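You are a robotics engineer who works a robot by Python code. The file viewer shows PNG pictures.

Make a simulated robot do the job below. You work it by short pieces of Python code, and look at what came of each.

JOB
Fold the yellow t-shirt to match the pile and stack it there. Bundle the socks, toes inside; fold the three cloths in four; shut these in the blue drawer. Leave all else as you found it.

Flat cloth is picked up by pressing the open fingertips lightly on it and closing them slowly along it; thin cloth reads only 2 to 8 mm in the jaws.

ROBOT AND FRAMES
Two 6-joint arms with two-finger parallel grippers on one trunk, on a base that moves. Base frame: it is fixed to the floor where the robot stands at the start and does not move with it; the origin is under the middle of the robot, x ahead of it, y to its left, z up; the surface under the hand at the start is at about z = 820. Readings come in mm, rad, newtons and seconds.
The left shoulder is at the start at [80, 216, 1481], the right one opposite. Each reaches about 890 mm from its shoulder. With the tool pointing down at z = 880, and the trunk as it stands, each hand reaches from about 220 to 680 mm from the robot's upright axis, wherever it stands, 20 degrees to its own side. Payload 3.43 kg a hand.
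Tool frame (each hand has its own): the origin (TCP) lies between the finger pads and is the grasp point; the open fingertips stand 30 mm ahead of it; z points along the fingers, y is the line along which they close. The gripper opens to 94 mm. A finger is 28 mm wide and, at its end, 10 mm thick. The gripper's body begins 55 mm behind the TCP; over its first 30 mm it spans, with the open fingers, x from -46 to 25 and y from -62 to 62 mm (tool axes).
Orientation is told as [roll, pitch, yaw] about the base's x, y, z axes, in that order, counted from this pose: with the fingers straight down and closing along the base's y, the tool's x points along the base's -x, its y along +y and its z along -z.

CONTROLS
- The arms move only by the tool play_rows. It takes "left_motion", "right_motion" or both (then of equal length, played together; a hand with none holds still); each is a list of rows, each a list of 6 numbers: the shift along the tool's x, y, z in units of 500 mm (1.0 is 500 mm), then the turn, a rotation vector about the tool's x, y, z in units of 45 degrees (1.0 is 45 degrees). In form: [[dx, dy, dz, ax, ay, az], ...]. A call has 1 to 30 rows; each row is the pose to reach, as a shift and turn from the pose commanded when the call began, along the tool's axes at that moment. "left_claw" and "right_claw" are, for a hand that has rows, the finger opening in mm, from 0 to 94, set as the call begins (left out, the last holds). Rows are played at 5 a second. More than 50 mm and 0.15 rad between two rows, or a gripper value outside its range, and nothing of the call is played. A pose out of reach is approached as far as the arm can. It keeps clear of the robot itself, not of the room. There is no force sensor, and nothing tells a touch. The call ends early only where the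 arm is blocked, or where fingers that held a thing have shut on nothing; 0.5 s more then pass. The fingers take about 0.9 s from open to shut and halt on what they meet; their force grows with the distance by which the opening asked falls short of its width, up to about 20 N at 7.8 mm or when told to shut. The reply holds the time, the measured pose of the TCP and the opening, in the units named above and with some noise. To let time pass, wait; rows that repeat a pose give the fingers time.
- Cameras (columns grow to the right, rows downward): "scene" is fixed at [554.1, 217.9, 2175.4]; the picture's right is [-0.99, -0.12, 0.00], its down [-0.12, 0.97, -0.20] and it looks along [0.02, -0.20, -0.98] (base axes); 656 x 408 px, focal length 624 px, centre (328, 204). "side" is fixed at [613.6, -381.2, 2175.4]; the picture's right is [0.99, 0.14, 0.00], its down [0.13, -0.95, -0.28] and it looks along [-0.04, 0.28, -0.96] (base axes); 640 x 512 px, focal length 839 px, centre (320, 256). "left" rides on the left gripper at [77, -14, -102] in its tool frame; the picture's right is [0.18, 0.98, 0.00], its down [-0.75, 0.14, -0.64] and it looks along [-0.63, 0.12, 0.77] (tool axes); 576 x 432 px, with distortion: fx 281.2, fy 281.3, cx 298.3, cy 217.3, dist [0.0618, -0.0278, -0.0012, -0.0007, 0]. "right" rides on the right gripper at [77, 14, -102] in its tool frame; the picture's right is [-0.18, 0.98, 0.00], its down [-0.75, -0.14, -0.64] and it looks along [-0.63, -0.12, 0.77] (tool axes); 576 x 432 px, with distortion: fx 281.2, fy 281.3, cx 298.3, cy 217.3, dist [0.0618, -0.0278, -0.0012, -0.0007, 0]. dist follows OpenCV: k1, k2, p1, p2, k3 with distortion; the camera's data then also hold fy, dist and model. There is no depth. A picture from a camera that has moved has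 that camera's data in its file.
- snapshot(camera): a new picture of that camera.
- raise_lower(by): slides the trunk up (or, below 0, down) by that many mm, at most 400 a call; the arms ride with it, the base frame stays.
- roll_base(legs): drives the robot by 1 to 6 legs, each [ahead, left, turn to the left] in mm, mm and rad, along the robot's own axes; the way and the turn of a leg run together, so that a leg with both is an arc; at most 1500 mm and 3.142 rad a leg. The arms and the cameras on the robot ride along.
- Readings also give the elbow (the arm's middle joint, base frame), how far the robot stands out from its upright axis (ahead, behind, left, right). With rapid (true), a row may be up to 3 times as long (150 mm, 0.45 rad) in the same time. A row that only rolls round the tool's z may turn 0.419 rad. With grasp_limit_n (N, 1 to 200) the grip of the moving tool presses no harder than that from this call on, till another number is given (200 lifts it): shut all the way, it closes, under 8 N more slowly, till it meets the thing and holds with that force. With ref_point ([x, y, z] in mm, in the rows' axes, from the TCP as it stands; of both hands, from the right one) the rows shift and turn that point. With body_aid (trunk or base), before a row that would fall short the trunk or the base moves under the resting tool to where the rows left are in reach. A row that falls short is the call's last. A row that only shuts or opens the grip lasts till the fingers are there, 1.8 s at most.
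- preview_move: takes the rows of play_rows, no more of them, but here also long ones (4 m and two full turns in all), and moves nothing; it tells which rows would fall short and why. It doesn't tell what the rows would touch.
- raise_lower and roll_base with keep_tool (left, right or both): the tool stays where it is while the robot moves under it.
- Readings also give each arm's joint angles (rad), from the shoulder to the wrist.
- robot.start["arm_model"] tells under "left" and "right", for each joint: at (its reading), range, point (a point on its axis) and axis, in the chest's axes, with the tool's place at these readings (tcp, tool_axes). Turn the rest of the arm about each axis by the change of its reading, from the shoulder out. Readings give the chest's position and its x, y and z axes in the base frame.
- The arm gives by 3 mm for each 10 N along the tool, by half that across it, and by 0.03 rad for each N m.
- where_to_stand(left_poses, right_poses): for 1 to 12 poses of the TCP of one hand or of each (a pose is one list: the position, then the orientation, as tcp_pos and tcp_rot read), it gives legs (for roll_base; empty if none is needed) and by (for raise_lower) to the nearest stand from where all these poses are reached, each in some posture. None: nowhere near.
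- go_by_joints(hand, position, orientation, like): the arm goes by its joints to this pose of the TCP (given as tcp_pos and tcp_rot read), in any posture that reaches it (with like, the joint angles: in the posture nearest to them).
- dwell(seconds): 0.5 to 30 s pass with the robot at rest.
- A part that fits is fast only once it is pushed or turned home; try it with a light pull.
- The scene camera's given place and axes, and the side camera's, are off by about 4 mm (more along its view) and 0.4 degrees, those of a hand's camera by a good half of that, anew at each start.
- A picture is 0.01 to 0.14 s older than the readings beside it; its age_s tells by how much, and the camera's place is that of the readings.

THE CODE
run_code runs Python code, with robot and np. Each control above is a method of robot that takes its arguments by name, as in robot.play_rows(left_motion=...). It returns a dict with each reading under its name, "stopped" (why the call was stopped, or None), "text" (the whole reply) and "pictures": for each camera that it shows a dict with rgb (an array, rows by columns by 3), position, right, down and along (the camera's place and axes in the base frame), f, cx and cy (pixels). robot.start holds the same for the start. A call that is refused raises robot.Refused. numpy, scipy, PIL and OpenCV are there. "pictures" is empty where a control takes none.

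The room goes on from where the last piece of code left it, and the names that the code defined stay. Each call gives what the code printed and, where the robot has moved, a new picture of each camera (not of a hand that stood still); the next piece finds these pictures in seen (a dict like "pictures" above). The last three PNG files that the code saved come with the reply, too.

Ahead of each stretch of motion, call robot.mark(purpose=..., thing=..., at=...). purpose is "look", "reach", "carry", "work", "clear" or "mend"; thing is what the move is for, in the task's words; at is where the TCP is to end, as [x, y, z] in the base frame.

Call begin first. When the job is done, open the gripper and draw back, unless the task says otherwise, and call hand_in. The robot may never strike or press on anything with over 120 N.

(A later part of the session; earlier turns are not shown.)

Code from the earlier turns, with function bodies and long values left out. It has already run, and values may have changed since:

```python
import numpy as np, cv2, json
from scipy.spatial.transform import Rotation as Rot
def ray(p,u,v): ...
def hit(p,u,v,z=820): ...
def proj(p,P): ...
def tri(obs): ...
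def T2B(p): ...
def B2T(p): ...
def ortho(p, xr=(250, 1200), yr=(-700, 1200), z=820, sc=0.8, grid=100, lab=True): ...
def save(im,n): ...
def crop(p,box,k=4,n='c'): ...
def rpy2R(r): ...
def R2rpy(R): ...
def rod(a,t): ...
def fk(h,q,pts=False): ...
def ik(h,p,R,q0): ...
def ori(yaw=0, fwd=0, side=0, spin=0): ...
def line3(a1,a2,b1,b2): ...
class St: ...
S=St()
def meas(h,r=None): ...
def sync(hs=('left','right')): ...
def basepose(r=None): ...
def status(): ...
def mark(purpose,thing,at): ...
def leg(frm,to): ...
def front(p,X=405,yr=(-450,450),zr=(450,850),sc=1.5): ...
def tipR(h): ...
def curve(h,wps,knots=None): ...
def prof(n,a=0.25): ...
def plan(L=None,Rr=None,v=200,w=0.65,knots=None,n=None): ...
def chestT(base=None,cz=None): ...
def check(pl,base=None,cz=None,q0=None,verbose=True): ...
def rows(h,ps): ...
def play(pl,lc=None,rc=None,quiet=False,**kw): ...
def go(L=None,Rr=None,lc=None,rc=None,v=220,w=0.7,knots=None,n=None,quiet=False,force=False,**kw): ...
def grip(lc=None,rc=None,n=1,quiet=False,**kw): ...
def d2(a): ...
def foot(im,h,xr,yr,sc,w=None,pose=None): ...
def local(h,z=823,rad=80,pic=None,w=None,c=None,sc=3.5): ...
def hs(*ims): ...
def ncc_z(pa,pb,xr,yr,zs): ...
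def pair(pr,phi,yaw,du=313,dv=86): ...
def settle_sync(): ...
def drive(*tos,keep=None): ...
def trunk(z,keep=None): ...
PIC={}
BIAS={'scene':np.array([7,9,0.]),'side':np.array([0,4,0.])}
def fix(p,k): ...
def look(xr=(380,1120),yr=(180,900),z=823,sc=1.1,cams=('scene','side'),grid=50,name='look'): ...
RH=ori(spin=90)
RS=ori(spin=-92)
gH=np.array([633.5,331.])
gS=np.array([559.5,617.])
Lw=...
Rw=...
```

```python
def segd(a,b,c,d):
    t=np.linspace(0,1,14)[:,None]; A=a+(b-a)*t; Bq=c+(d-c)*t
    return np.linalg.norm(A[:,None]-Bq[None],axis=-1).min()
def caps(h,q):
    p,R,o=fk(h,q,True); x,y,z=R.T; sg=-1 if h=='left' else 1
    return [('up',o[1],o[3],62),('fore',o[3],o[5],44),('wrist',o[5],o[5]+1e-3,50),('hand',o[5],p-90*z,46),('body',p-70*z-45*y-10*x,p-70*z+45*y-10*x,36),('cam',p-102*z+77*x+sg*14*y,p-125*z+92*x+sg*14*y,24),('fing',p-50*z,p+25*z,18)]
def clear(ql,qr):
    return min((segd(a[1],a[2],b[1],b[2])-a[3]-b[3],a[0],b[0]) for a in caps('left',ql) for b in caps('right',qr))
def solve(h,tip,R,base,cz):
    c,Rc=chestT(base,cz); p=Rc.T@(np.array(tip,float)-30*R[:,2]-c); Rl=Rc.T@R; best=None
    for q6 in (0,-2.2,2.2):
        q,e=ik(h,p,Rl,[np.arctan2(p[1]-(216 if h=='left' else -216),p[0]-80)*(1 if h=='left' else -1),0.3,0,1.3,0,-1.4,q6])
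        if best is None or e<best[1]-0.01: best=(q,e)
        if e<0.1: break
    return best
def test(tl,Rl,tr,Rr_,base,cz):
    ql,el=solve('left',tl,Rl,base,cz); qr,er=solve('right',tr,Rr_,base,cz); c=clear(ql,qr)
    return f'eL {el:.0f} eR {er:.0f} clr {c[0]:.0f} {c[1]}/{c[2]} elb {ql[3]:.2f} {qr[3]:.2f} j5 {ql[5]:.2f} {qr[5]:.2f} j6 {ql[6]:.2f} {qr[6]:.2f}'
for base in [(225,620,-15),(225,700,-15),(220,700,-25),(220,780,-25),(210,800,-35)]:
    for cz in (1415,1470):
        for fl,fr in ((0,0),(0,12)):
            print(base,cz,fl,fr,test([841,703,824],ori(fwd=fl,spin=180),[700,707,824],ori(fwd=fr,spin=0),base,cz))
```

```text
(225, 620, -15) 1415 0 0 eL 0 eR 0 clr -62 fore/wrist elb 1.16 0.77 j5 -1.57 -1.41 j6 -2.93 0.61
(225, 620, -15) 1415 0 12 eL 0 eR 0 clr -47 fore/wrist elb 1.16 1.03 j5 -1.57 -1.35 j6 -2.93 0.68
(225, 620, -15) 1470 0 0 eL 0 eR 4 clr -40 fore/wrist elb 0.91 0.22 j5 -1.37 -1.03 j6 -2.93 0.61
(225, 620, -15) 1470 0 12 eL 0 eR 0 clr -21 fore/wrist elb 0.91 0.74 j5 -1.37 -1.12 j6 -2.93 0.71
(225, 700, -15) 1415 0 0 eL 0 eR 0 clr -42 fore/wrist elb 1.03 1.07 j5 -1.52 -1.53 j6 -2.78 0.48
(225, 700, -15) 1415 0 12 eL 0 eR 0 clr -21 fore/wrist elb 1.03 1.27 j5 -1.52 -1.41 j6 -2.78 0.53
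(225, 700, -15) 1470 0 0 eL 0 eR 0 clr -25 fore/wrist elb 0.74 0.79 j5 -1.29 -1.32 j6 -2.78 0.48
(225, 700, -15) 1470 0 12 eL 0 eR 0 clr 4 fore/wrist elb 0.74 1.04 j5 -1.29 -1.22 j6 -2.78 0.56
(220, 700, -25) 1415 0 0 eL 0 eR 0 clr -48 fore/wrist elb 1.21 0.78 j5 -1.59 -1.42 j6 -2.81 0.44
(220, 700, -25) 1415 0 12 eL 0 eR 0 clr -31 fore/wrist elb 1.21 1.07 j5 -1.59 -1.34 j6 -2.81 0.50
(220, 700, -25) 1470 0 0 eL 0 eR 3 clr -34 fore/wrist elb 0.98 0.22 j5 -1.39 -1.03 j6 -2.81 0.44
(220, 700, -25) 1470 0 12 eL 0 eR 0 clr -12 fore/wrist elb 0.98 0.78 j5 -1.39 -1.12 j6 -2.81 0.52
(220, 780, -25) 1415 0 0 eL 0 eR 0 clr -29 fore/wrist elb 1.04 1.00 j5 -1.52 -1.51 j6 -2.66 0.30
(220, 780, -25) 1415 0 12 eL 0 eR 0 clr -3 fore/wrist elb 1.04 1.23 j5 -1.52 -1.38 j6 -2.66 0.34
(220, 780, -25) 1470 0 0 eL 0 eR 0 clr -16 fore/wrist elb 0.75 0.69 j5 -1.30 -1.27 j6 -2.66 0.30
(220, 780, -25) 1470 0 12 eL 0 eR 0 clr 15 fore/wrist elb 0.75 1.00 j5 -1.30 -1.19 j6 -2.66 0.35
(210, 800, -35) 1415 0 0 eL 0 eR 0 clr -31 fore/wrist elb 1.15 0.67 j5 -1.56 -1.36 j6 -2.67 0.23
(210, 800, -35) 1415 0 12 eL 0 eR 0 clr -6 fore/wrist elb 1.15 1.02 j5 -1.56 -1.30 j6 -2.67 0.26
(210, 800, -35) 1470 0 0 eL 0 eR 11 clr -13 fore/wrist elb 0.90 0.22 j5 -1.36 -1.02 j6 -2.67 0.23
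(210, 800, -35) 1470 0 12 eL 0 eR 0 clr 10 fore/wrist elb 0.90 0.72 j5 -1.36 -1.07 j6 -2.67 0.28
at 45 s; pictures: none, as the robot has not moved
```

```python
print('collar grasp')
for base in [(228,620,-10),(228,690,-10),(232,690,0)]:
    for cz in (1415,1460):
        for fl,fr in ((0,28),(0,36)):
            print(base,cz,fl,fr,test([841,703,824],ori(fwd=fl,spin=180),[708,707,830],ori(fwd=fr,spin=0),base,cz))
print('hem end')
for base in [(228,330,-10),(228,390,-10),(232,390,0)]:
    for cz in (1415,1460):
        for fl,fr in ((0,28),(0,36)):
            print(base,cz,fl,fr,test([841,340,830],ori(fwd=fl,spin=180),[708,340,836],ori(fwd=fr,spin=0),base,cz))
print('pile')
for base in [(228,330,-10),(228,390,-10),(228,390,-18)]:
    for cz in (1300,):
        for fl,fr in ((28,45),(34,55)):
            print(base,cz,fl,fr,test([1062,255,865],ori(fwd=fl,spin=180),[929,255,871],ori(fwd=fr,spin=0),base,cz),'|',test([1062,432,1050],ori(fwd=fl,spin=180),[929,432,1056],ori(fwd=fr,spin=0),base,cz))
```

```text
collar grasp
(228, 620, -10) 1415 0 28 eL 0 eR 0 clr -17 fore/wrist elb 1.08 1.28 j5 -1.54 -1.22 j6 -2.91 0.83
(228, 620, -10) 1415 0 36 eL 0 eR 0 clr 4 fore/wrist elb 1.08 1.30 j5 -1.54 -1.11 j6 -2.91 0.93
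(228, 620, -10) 1460 0 28 eL 0 eR 0 clr 15 fore/wrist elb 0.86 1.09 j5 -1.36 -1.07 j6 -2.91 0.89
(228, 620, -10) 1460 0 36 eL 0 eR 0 clr 40 fore/wrist elb 0.86 1.10 j5 -1.36 -0.98 j6 -2.91 1.02
(228, 690, -10) 1415 0 28 eL 0 eR 0 clr 11 fore/wrist elb 0.95 1.46 j5 -1.49 -1.22 j6 -2.78 0.69
(228, 690, -10) 1415 0 36 eL 0 eR 0 clr 33 fore/wrist elb 0.95 1.48 j5 -1.49 -1.10 j6 -2.78 0.79
(228, 690, -10) 1460 0 28 eL 0 eR 0 clr 42 fore/wrist elb 0.69 1.29 j5 -1.29 -1.08 j6 -2.78 0.74
(228, 690, -10) 1460 0 36 eL 0 eR 0 clr 68 fore/wrist elb 0.69 1.30 j5 -1.29 -0.96 j6 -2.78 0.86
(232, 690, 0) 1415 0 28 eL 0 eR 0 clr 34 fore/wrist elb 0.63 1.60 j5 -1.35 -1.26 j6 -2.78 0.72
(232, 690, 0) 1415 0 36 eL 0 eR 0 clr 59 fore/wrist elb 0.63 1.61 j5 -1.35 -1.13 j6 -2.78 0.83
(232, 690, 0) 1460 0 28 eL 8 eR 0 clr 76 fore/wrist elb 0.22 1.44 j5 -1.04 -1.12 j6 -2.78 0.77
(232, 690, 0) 1460 0 36 eL 8 eR 0 clr 96 body/body elb 0.22 1.44 j5 -1.04 -1.00 j6 -2.78 0.91
hem end
(228, 330, -10) 1415 0 28 eL 0 eR 0 clr 12 fore/wrist elb 0.97 1.50 j5 -1.51 -1.24 j6 -2.78 0.66
(228, 330, -10) 1415 0 36 eL 0 eR 0 clr 34 fore/wrist elb 0.97 1.52 j5 -1.51 -1.11 j6 -2.78 0.76
(228, 330, -10) 1460 0 28 eL 0 eR 0 clr 40 fore/wrist elb 0.72 1.33 j5 -1.32 -1.10 j6 -2.78 0.71
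(228, 330, -10) 1460 0 36 eL 0 eR 0 clr 66 fore/wrist elb 0.72 1.35 j5 -1.32 -0.98 j6 -2.78 0.83
(228, 390, -10) 1415 0 28 eL 0 eR 0 clr 39 fore/wrist elb 0.78 1.61 j5 -1.43 -1.22 j6 -2.68 0.53
(228, 390, -10) 1415 0 36 eL 0 eR 0 clr 63 fore/wrist elb 0.78 1.62 j5 -1.43 -1.07 j6 -2.68 0.61
(228, 390, -10) 1460 0 28 eL 0 eR 0 clr 75 fore/wrist elb 0.37 1.45 j5 -1.15 -1.08 j6 -2.68 0.56
(228, 390, -10) 1460 0 36 eL 0 eR 0 clr 100 fing/fing elb 0.37 1.46 j5 -1.15 -0.94 j6 -2.68 0.67
(232, 390, 0) 1415 0 28 eL 3 eR 0 clr 75 fore/wrist elb 0.22 1.74 j5 -1.14 -1.24 j6 -2.68 0.56
(232, 390, 0) 1415 0 36 eL 3 eR 0 clr 98 fing/fing elb 0.22 1.74 j5 -1.14 -1.09 j6 -2.68 0.66
(232, 390, 0) 1460 0 28 eL 22 eR 0 clr 73 body/body elb 0.22 1.58 j5 -1.02 -1.10 j6 -2.68 0.60
(232, 390, 0) 1460 0 36 eL 22 eR 0 clr 86 body/body elb 0.22 1.58 j5 -1.02 -0.96 j6 -2.68 0.72
pile
(228, 330, -10) 1300 28 45 eL 16 eR 0 clr 21 fore/wrist elb 0.22 1.34 j5 -0.86 -1.07 j6 -2.62 0.33 | eL 1 eR 0 clr -65 fore/hand elb 1.11 1.23 j5 -1.61 -1.42 j6 -3.00 0.50
(228, 330, -10) 1300 34 55 eL 5 eR 0 clr 44 body/fing elb 0.22 1.38 j5 -0.79 -0.86 j6 -2.54 0.41 | eL 0 eR 0 clr -64 fore/hand elb 1.24 1.33 j5 -1.55 -1.27 j6 -3.00 0.55
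(228, 390, -10) 1300 28 45 eL 37 eR 0 clr 25 hand/body elb 0.22 1.41 j5 -0.83 -1.07 j6 -2.53 0.20 | eL 0 eR 0 clr -50 fore/hand elb 1.03 1.41 j5 -1.58 -1.47 j6 -2.92 0.40
(228, 390, -10) 1300 34 55 eL 27 eR 0 clr 33 hand/body elb 0.22 1.44 j5 -0.76 -0.85 j6 -2.45 0.25 | eL 0 eR 0 clr -48 fore/hand elb 1.16 1.49 j5 -1.52 -1.31 j6 -2.92 0.44
(228, 390, -18) 1300 28 45 eL 12 eR 0 clr 30 fore/wrist elb 0.22 1.25 j5 -0.89 -1.01 j6 -2.53 0.21 | eL 0 eR 0 clr -54 fore/hand elb 1.23 1.24 j5 -1.68 -1.39 j6 -2.95 0.41
(228, 390, -18) 1300 34 55 eL 2 eR 0 clr 45 body/fing elb 0.22 1.30 j5 -0.83 -0.80 j6 -2.44 0.26 | eL 0 eR 0 clr -54 fore/hand elb 1.34 1.34 j5 -1.61 -1.23 j6 -2.95 0.45
at 45 s; pictures: none, as the robot has not moved
```

```python
import itertools
def ev(tl,Rl,tr,Rr_,base,cz):
    ql,el=solve('left',tl,Rl,base,cz); qr,er=solve('right',tr,Rr_,base,cz)
    return max(el,er),clear(ql,qr)[0],ql,qr
for base in [(228,330,-10),(226,350,-16),(222,390,-22)]:
    for cz in (1280,1340,1400):
        out=[]
        for fl,fr,sl,sr in [(34,40,-15,15),(34,40,-25,25),(34,50,-20,20),(42,50,-20,30)]:
            e,c,ql,qr=ev([1062,432,1045],ori(fwd=fl,side=sl,spin=180),[929,432,1050],ori(fwd=fr,side=sr),base,cz)
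            out.append(f'{e:.0f}/{c:.0f}/{ql[6]:.1f}')
        o2=[]
        for fl,fr,sl,sr in [(25,40,0,0),(30,45,-10,0),(34,50,-15,0)]:
            e,c,ql,qr=ev([1060,262,865],ori(fwd=fl,side=sl,spin=180),[929,262,871],ori(fwd=fr,side=sr),base,cz)
            o2.append(f'{e:.0f}/{c:.0f}/{ql[3]:.2f}')
        print(base,cz,'high',out,'low',o2)
```

```text
(228, 330, -10) 1280 high ['0/-16/-2.9', '0/10/-2.9', '0/-6/-2.9', '0/-6/-2.9'] low ['14/8/0.22', '0/17/0.51', '0/24/0.71']
(228, 330, -10) 1340 high ['0/-6/-3.0', '0/15/-2.9', '0/4/-2.9', '0/0/-2.9'] low ['30/13/0.22', '12/34/0.22', '2/37/0.22']
(228, 330, -10) 1400 high ['0/4/-3.0', '0/22/-3.0', '0/15/-3.0', '0/7/-2.9'] low ['52/15/0.22', '36/20/0.22', '27/23/0.22']
(226, 350, -16) 1280 high ['0/-20/-2.9', '0/9/-2.9', '0/-8/-2.9', '0/-7/-2.9'] low ['4/12/0.22', '0/14/0.71', '0/24/0.85']
(226, 350, -16) 1340 high ['0/-9/-2.9', '0/14/-2.9', '0/1/-2.9', '0/-1/-2.9'] low ['20/18/0.22', '1/39/0.22', '0/38/0.58']
(226, 350, -16) 1400 high ['0/1/-3.0', '0/20/-3.0', '0/12/-3.0', '0/6/-2.9'] low ['41/22/0.22', '24/28/0.22', '16/29/0.22']
(222, 390, -22) 1280 high ['0/-20/-2.9', '0/10/-2.8', '0/-7/-2.8', '0/-6/-2.8'] low ['2/17/0.22', '0/19/0.75', '0/30/0.89']
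(222, 390, -22) 1340 high ['0/-9/-2.9', '0/15/-2.9', '0/1/-2.9', '0/0/-2.8'] low ['18/22/0.22', '0/37/0.38', '0/38/0.63']
(222, 390, -22) 1400 high ['0/0/-2.9', '0/21/-2.9', '0/12/-2.9', '0/7/-2.9'] low ['39/24/0.22', '21/30/0.22', '12/31/0.22']
at 45 s; pictures: none, as the robot has not moved
```

```python
def rel(tip,R,to,frm=None):
    # pose now that rides to (tip,R) when the base goes to 'to'
    frm=frm or basepose(); Rz=Rot.from_euler('z',frm[2]-to[2],degrees=True).as_matrix()
    return Rz@(np.array(tip,float)-[to[0],to[1],0])+[frm[0],frm[1],0],Rz@R
def minclear(Q): 
    c=[clear(a,b) for a,b in zip(Q['left'],Q['right'])]; i=int(np.argmin([x[0] for x in c])); return i,c[i]
BA=(222,700,10)
RF=ori(spin=180); RN=ori(fwd=33)
print(test([709,707,830],RN,[841,703,824],RF,BA,1415))
pR=rel([841,703,872],RF,BA); pL=rel([709,707,878],RN,BA); print(pR[0],pL[0])
Lw=[([815,642,842],ori(fwd=-18,spin=-82)),([820,635,880],ori(fwd=-12,spin=-75)),([760,520,900],ori(fwd=12,spin=-42)),pL]
Rw=[([722,329,838],ori(fwd=-16,spin=90)),([732,329,874],ori(fwd=-12,spin=95)),([795,340,890],ori(fwd=-3,spin=135)),pR]
pl=plan(Lw,Rw,v=220,w=0.7,knots=[0,28,75,210,350]); ok,Q=check(pl); print(minclear(Q))
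```

```text
eL 0 eR 0 clr 39 wrist/fore elb 1.51 0.87 j5 -1.13 -1.45 j6 0.68 -2.76
[836.45 383.93 872.  ] [707.19 410.98 878.  ]
left n 16 maxerr 0.0 bad [] 
   qmin [-0.78  0.08  0.    0.41 -0.33 -1.78 -1.33] qmax [-0.11  0.84  0.    1.7   0.04 -1.27  0.63] maxstep 0.24
right n 16 maxerr 0.0 bad [] 
   qmin [-0.21  0.34  0.    1.07 -0.   -1.94 -2.76] qmax [-0.12  0.56  0.    1.39  0.03 -1.62 -1.45] maxstep 0.13
(15, (np.float64(17.32177512195554), 'wrist', 'fore'))
at 45 s; pictures: none, as the robot has not moved
```

```python
mark('clear','yellow t-shirt',pl['left'][-1][0])
r=play(pl,lc=32,rc=32); look(name='look0',cams=('side',))
if not r['stopped']:
    mark('reach','yellow t-shirt',[841,703,902]); r=drive(BA)
look(cams=('side',))
```

```text
t 48.8 stopped None base [226.5 489.4  -0.1] chest z 1415.6
  left tip [707.44 410.94 876.91] err [ 0.3  -0.07 -1.06] roterr [ 0.16  0.08 -0.14] w 32.0 q [-0.77  0.08  0.    1.66 -0.33 -1.26  0.61]
  right tip [836.6  383.44 870.9 ] err [ 0.22 -0.44 -1.1 ] roterr [-0.09  0.13 -0.04] w 31.6 q [-0.21  0.56  0.    1.05 -0.   -1.61 -2.75]
t 51.0 stopped None base [218.3 692.7   9.9] chest z 1415.6
  left tip [707.86 704.51 876.97] err [ 0.11  0.98 -0.08] roterr [-0.06  0.01  0.  ] w 32.0 q [-0.77  0.07  0.    1.66 -0.33 -1.26  0.62]
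  right tip [840.25 699.68 871.  ] err [ 0.12  0.98 -0.09] roterr [-0.06  0.01  0.  ] w 31.6 q [-0.21  0.56  0.    1.05 -0.   -1.61 -2.75]
at 51 s; pictures: scene, right, left, side, look0.png, look.png
```

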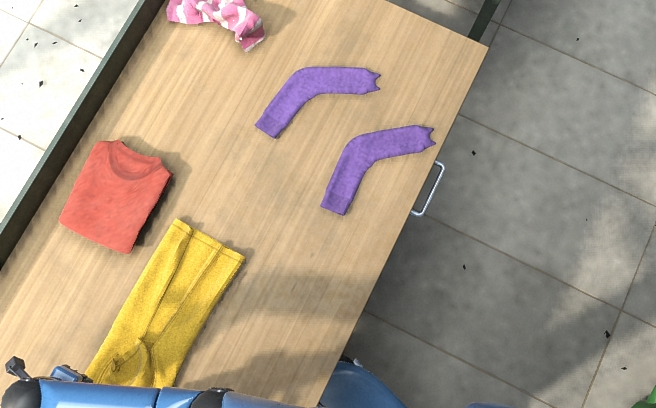

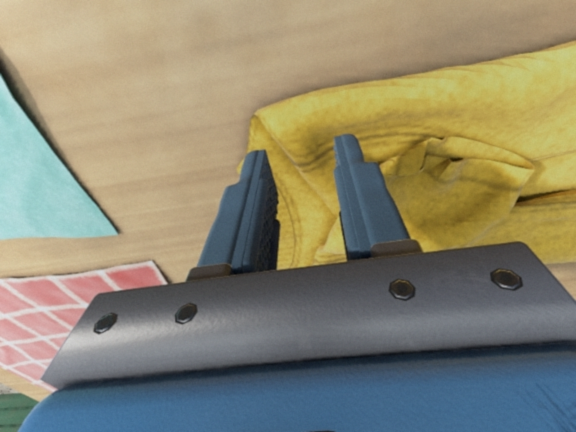

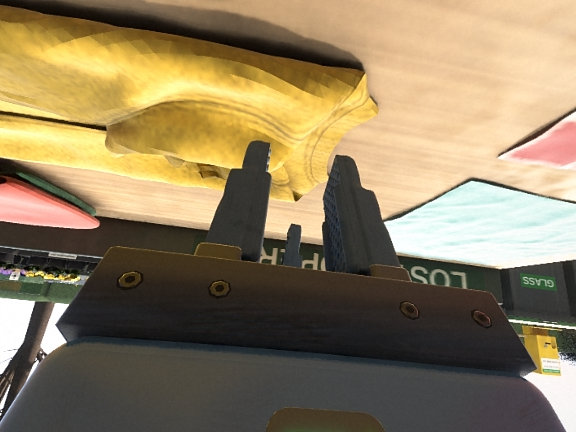

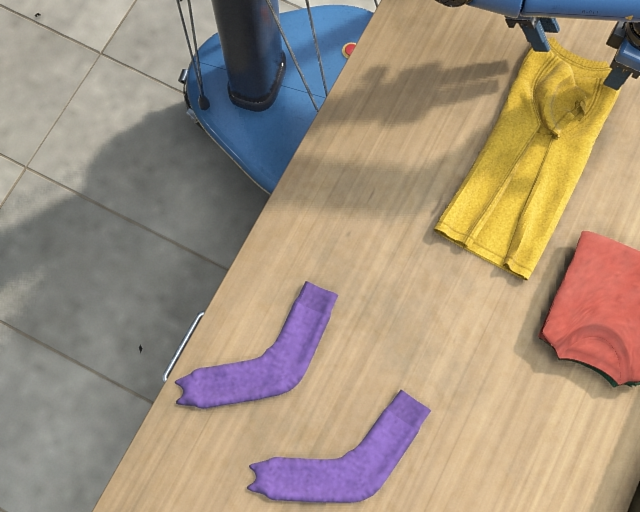

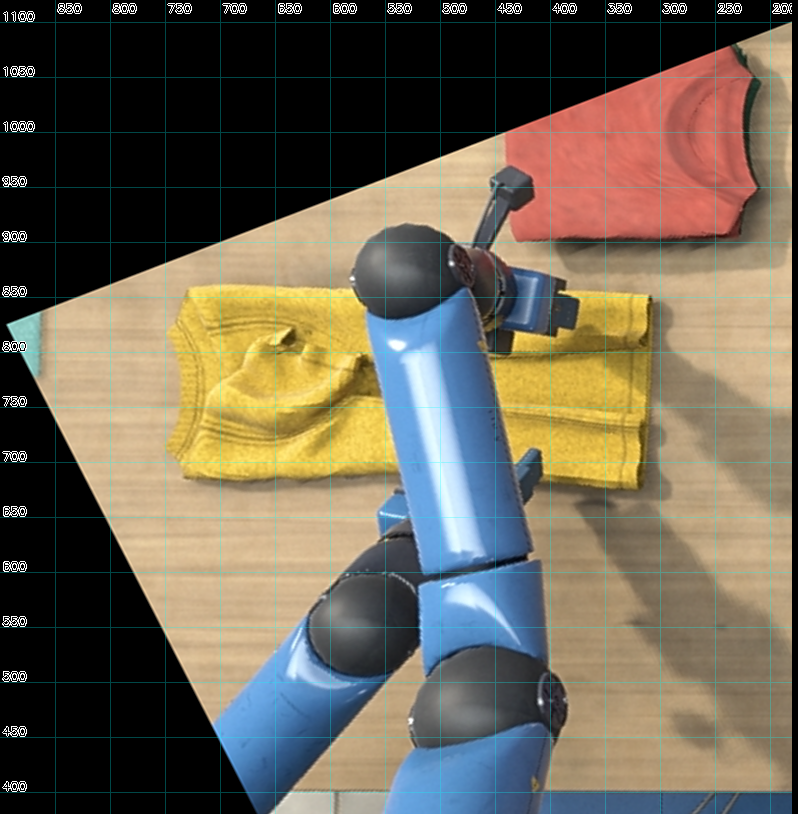

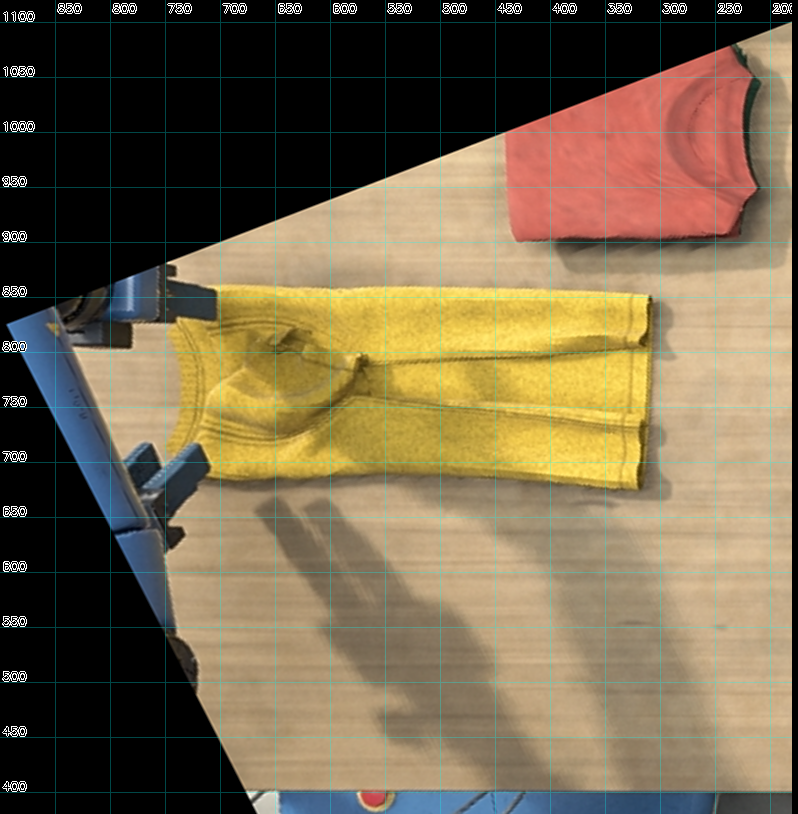

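```python
S.r=robot.snapshot(camera='left'); pl_=S.r['pictures']['left']; S.r=robot.snapshot(camera='right'); pr_=S.r['pictures']['right']
print(S.r['text'][:400])
```

```text
taken
at 51 s; pictures: none, as the robot has not moved
```

```python
S.r=r
def snap(k):
    p=robot.snapshot(camera=k)['pictures'][k]
    if k in BIAS: p=fix(p,k)
    PIC[k]=p; return p
def locs(z=826,w=None,rad=80,hands=('left','right'),sc=3.5):
    save(hs(*[local(h,z=z,pic=snap(h),w=w,rad=rad,sc=sc) for h in hands]),'loc')
locs(z=827,w=40)
```

```text
at 51 s; pictures: loc.png
```

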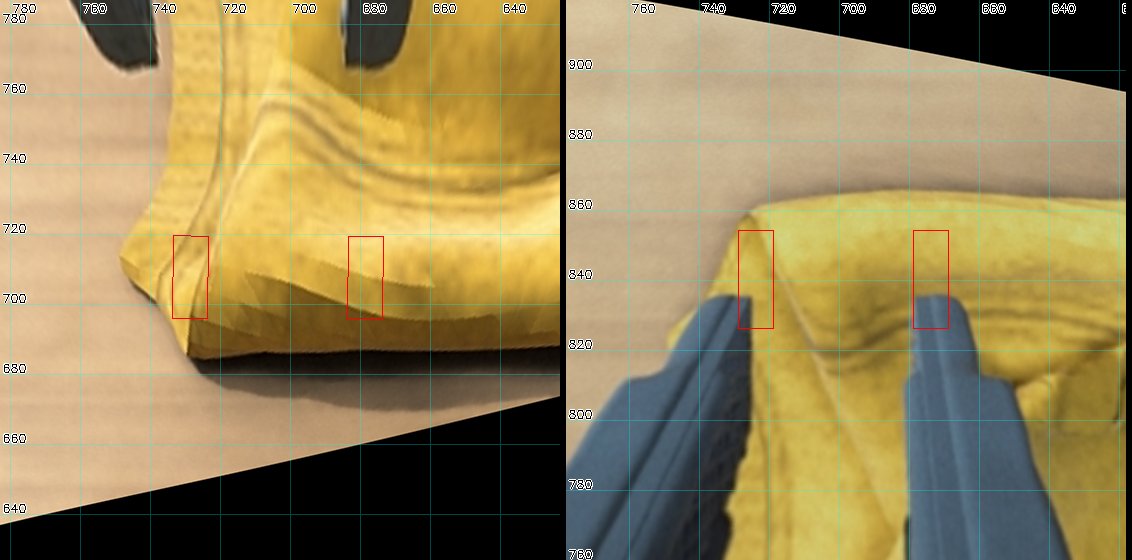

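```python
mark('reach','yellow t-shirt',[843,699,853])
r=go([([709,702,830.5],RN)],[([843,699,823],RF)],lc=40,rc=40,v=80)
```

```text
t 52.3 stopped None base [218.4 692.3   9.9] chest z 1415.8
  left tip [708.79 700.98 832.46] err [-0.38 -0.89  1.84] roterr [-0.14 -0.4  -0.22] w 39.6 q [-0.77  0.08  0.    1.51 -0.35 -1.12  0.67]
  right tip [842.89 697.98 824.7 ] err [-0.17 -0.9   1.7 ] roterr [-0.23 -0.11 -0.21] w 39.6 q [-0.21  0.61  0.    0.82 -0.   -1.43 -2.75]
at 52 s; pictures: scene, right, left, side
```

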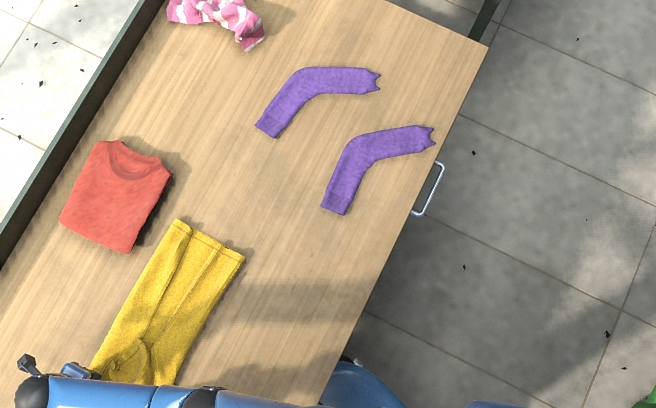

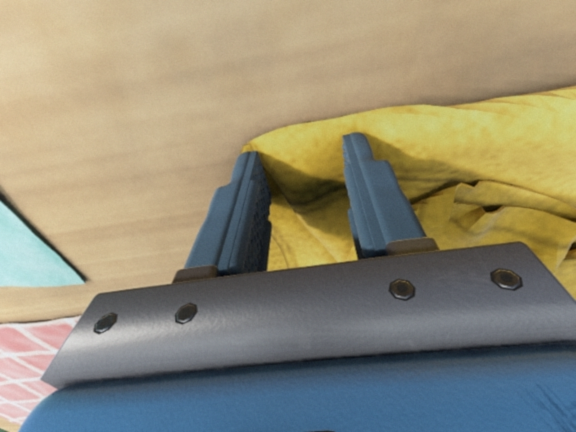

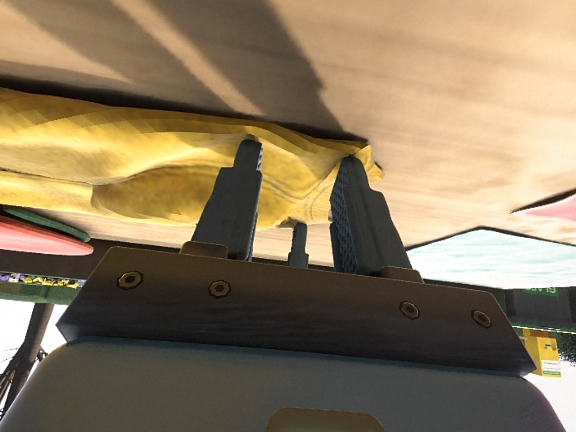

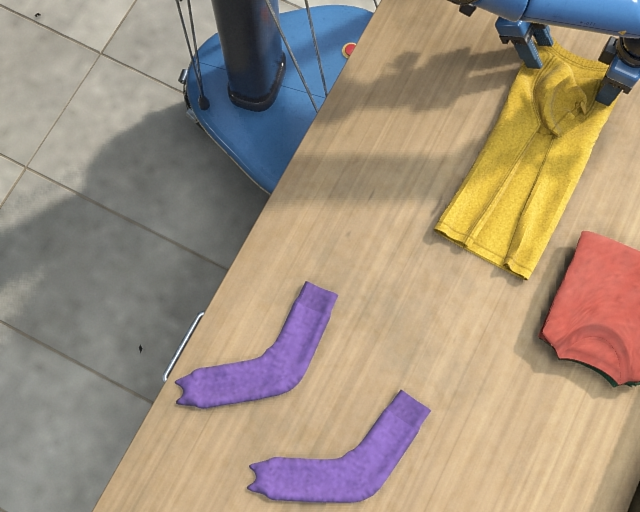

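```python
mark('work','yellow t-shirt',[843,699,853])
r=grip(0,0,n=1,grasp_limit_n=7); look(cams=('side',))
```

```text
t 55.6 stopped None base [218.4 692.3   9.9] chest z 1415.6
  left tip [708.82 701.01 832.29] err [-0.25 -0.95  1.74] roterr [-0.   -0.17 -0.12] w 4.8 q [-0.77  0.09  0.    1.51 -0.35 -1.13  0.67]
  right tip [843.11 698.33 824.6 ] err [ 0.05 -0.61  1.6 ] roterr [-0.11 -0.11  0.01] w 3.6 q [-0.21  0.61  0.    0.83 -0.   -1.43 -2.76]
at 56 s; pictures: scene, right, left, side, look.png
```

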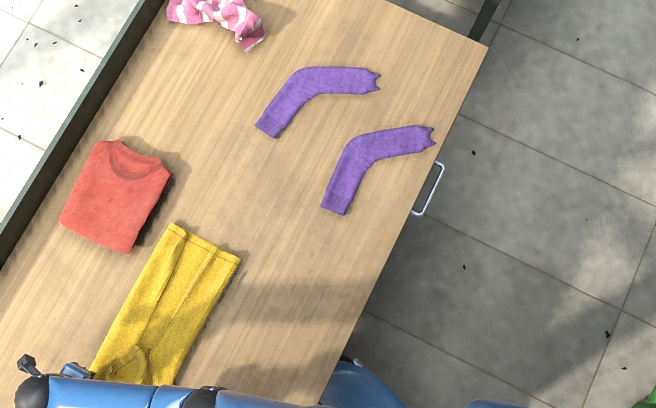

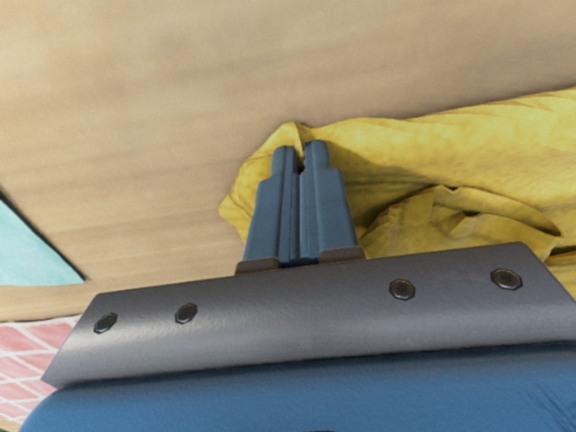

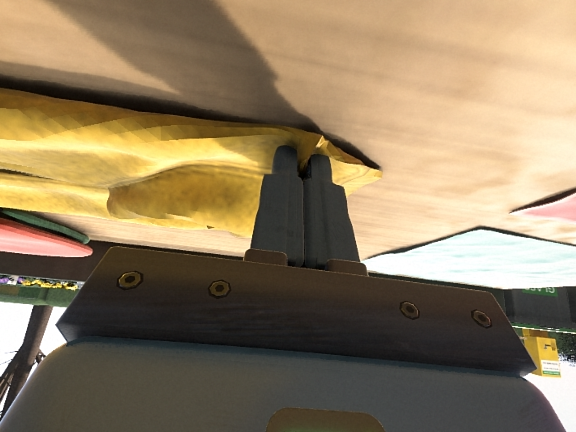

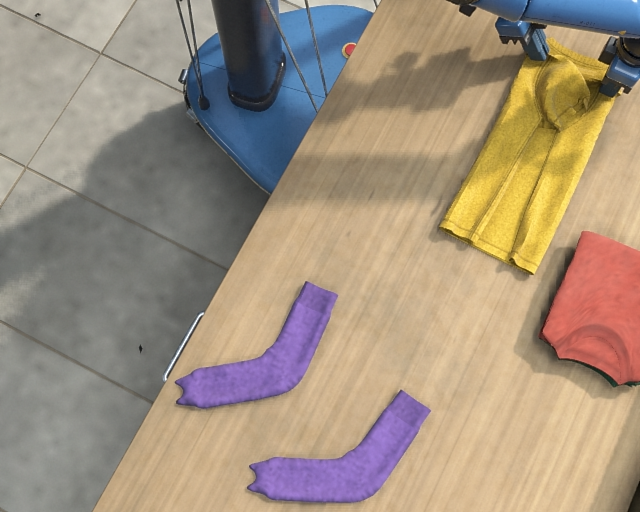

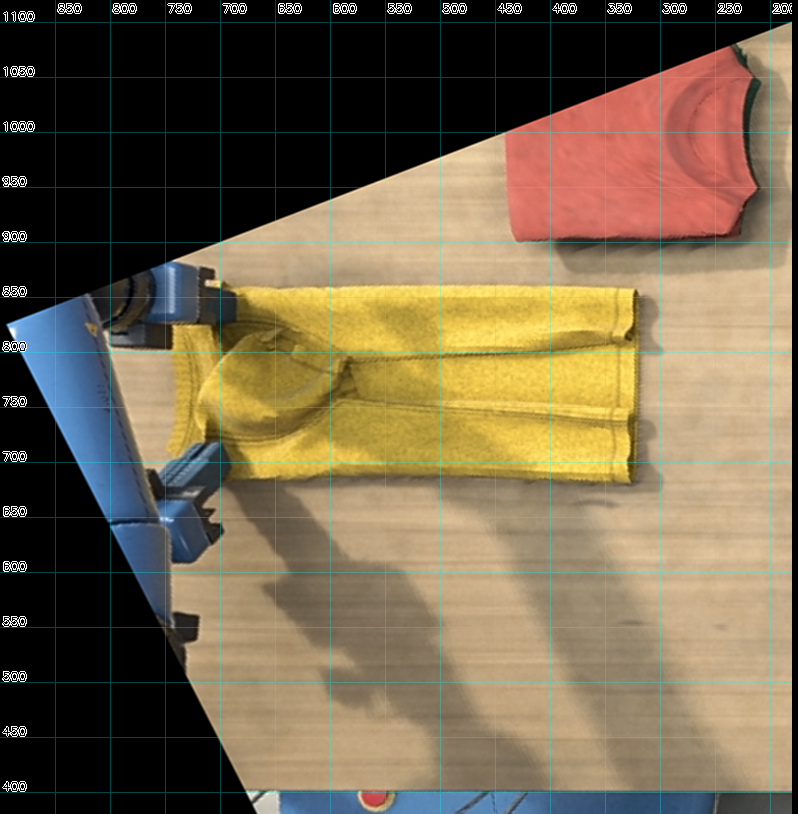

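```python
Lw=[([709,695,862],ori(fwd=34,side=-2)),([709,672,899],ori(fwd=35,side=-4))]
Rw=[([843,692,855],ori(spin=180,side=6)),([843,669,892],ori(spin=180,side=16))]
pl=plan(Lw,Rw,v=120,knots=[0,33,76]); ok,Q=check(pl); print(minclear(Q))
mark('work','yellow t-shirt',[843,390,920])
if ok: r=play(pl,lc=0,rc=0,grasp_limit_n=200); look(cams=('side',))
```

```text
left n 4 maxerr 0.0 bad [] 
   qmin [-0.81  0.08  0.    1.56 -0.33 -1.26  0.65] qmax [-0.77  0.1   0.    1.69 -0.31 -1.15  0.68] maxstep 0.06
right n 4 maxerr 0.0 bad [] 
   qmin [-0.19  0.48  0.    0.92  0.05 -1.64 -2.9 ] qmax [-0.04  0.58  0.    1.22  0.27 -1.48 -2.79] maxstep 0.14
(1, (np.float64(39.20771527456483), 'wrist', 'fore'))
t 57.8 stopped None base [218.4 692.3   9.9] chest z 1415.6
  left tip [708.99 671.51 899.01] err [-0.04 -0.44 -0.01] roterr [ 0.06 -0.1  -0.25] w 4.0 q [-0.82  0.1   0.    1.69 -0.32 -1.26  0.68]
  right tip [843.29 668.33 892.04] err [ 0.31 -0.61  0.06] roterr [-0.13 -0.    0.13] w 3.6 q [-0.04  0.48  0.    1.23  0.27 -1.65 -2.9 ]
at 58 s; pictures: scene, right, left, side, look.png
```

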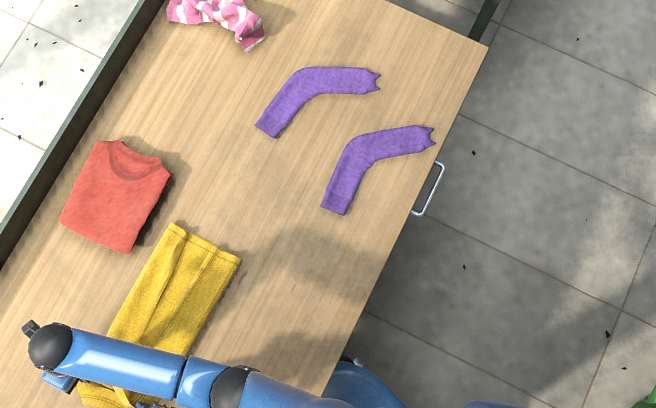

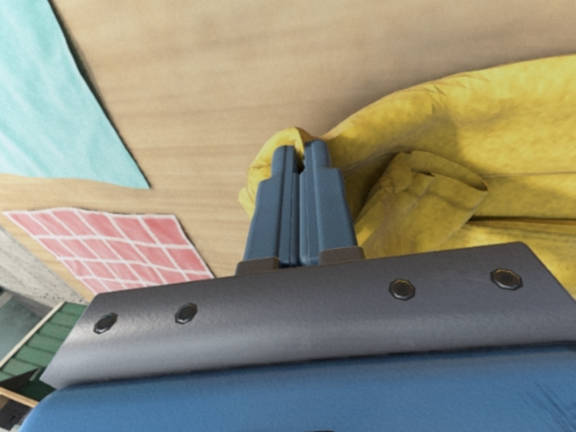

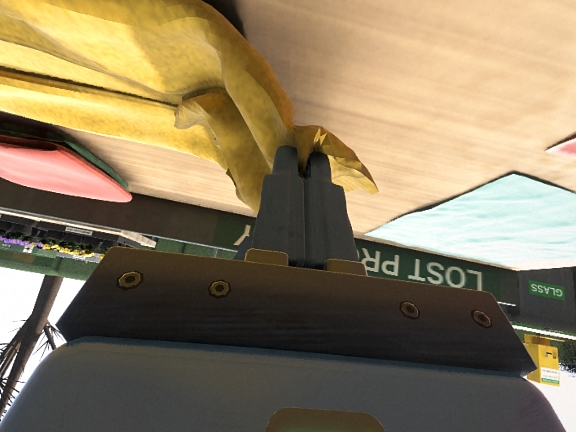

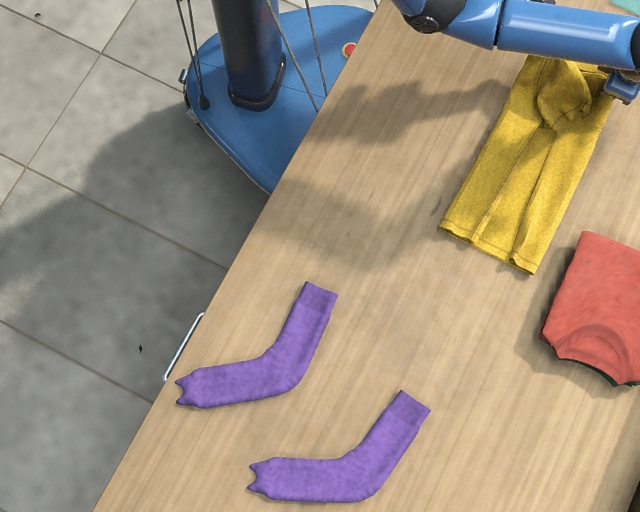

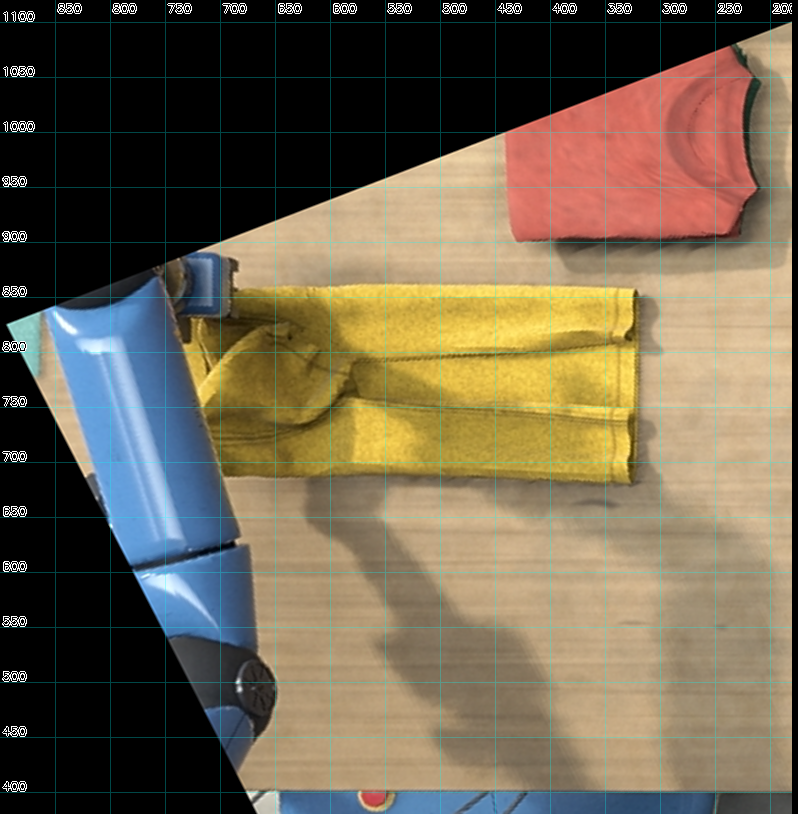

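```python
b=basepose(); r=drive((b[0]-1,b[1]-275,b[2])); look()
```

```text
t 60.4 stopped None base [217.6 421.6  10.1] chest z 1415.6
  left tip [709.06 402.55 899.18] err [ 0.25  2.06 -0.09] roterr [-0.13  0.02  0.  ] w 4.0 q [-0.81  0.1   0.    1.69 -0.32 -1.26  0.68]
  right tip [843.05 399.89 891.72] err [ 0.25  2.06 -0.11] roterr [-0.13  0.02  0.  ] w 3.6 q [-0.04  0.48  0.    1.23  0.27 -1.65 -2.9 ]
at 61 s; pictures: scene, right, left, side, look.png
```

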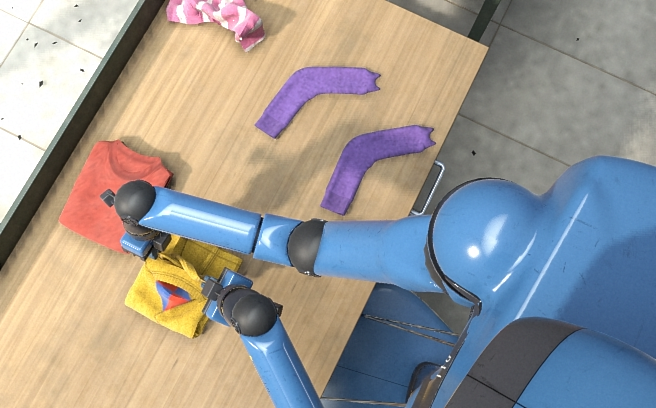

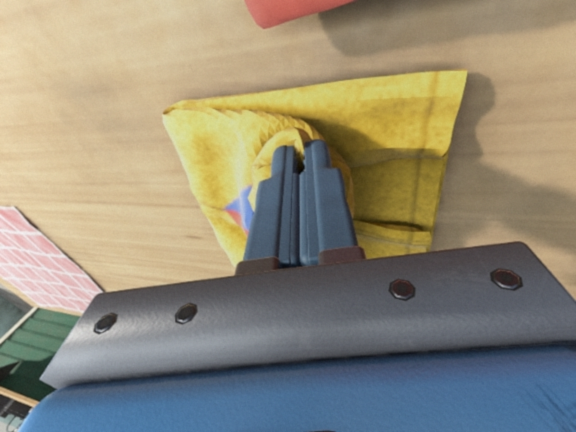

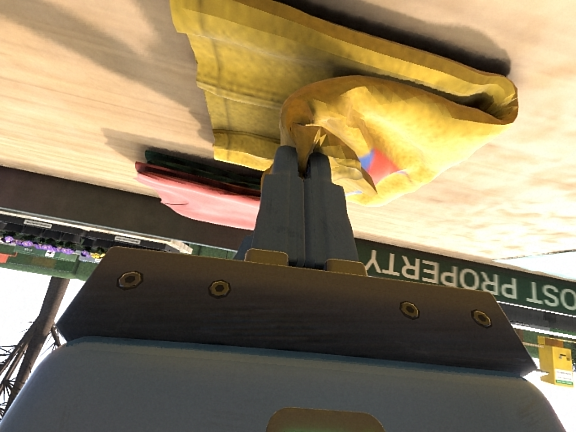

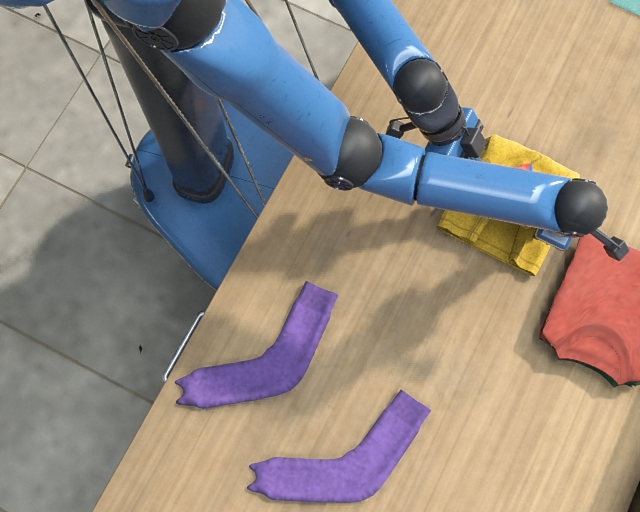

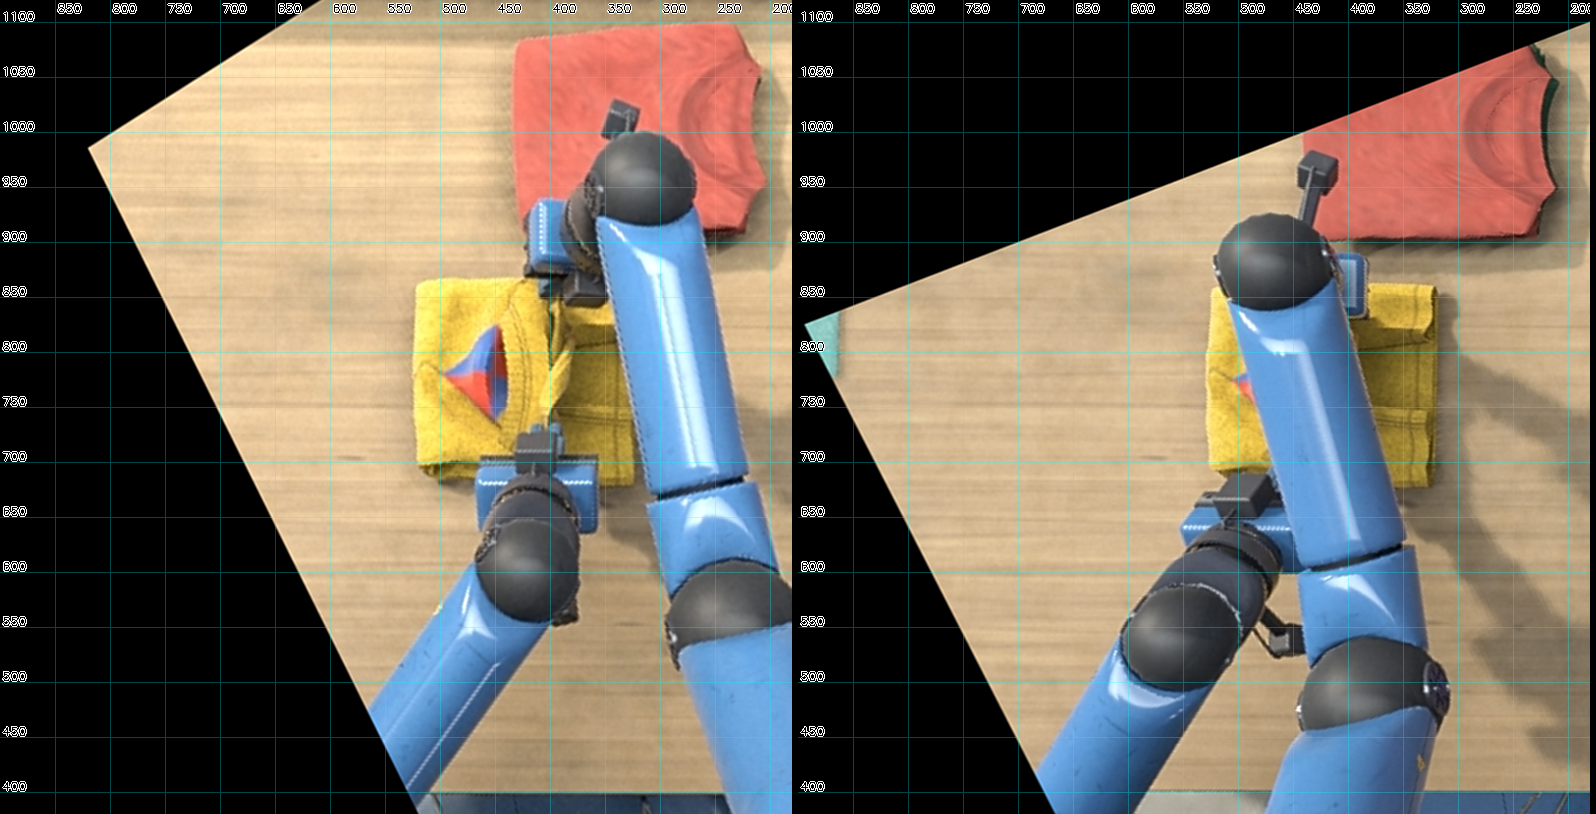

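```python
sync()
Lw=[([706,380,872],ori(fwd=35,side=0)),([705,368,844],ori(fwd=35,side=2))]
Rw=[([842,378,865],ori(spin=180,side=16)),([841,366,838],ori(spin=180,side=16))]
pl=plan(Lw,Rw,v=110,knots=[0,35,66]); ok,Q=check(pl); print(minclear(Q))
mark('work','yellow t-shirt',[841,358,867])
if ok: r=play(pl); look(xr=(600,920),yr=(250,600),sc=2.2,z=830)
```

```text
left n 4 maxerr 0.0 bad [] 
   qmin [-0.92  0.12  0.    1.4  -0.46 -1.25  0.7 ] qmax [-0.84  0.19  0.    1.63 -0.35 -1.17  0.82] maxstep 0.09
right n 4 maxerr 0.0 bad [] 
   qmin [-0.02  0.47  0.    1.08  0.27 -1.62 -3.  ] qmax [ 0.02  0.48  0.    1.2   0.28 -1.5  -2.92] maxstep 0.05
(2, (np.float64(23.560129482312902), 'wrist', 'up'))
t 62.1 stopped None base [217.6 421.6  10.1] chest z 1415.6
  left tip [704.47 366.31 844.22] err [-0.5  -1.85  0.24] roterr [0.3  0.07 0.11] w 4.4 q [-0.93  0.19  0.    1.4  -0.46 -1.18  0.83]
  right tip [839.97 364.25 838.05] err [-1.07 -1.71  0.06] roterr [-0.07  0.   -0.21] w 3.6 q [ 0.02  0.46  0.    1.1   0.28 -1.51 -3.  ]
at 62 s; pictures: scene, right, left, side, look.png
```

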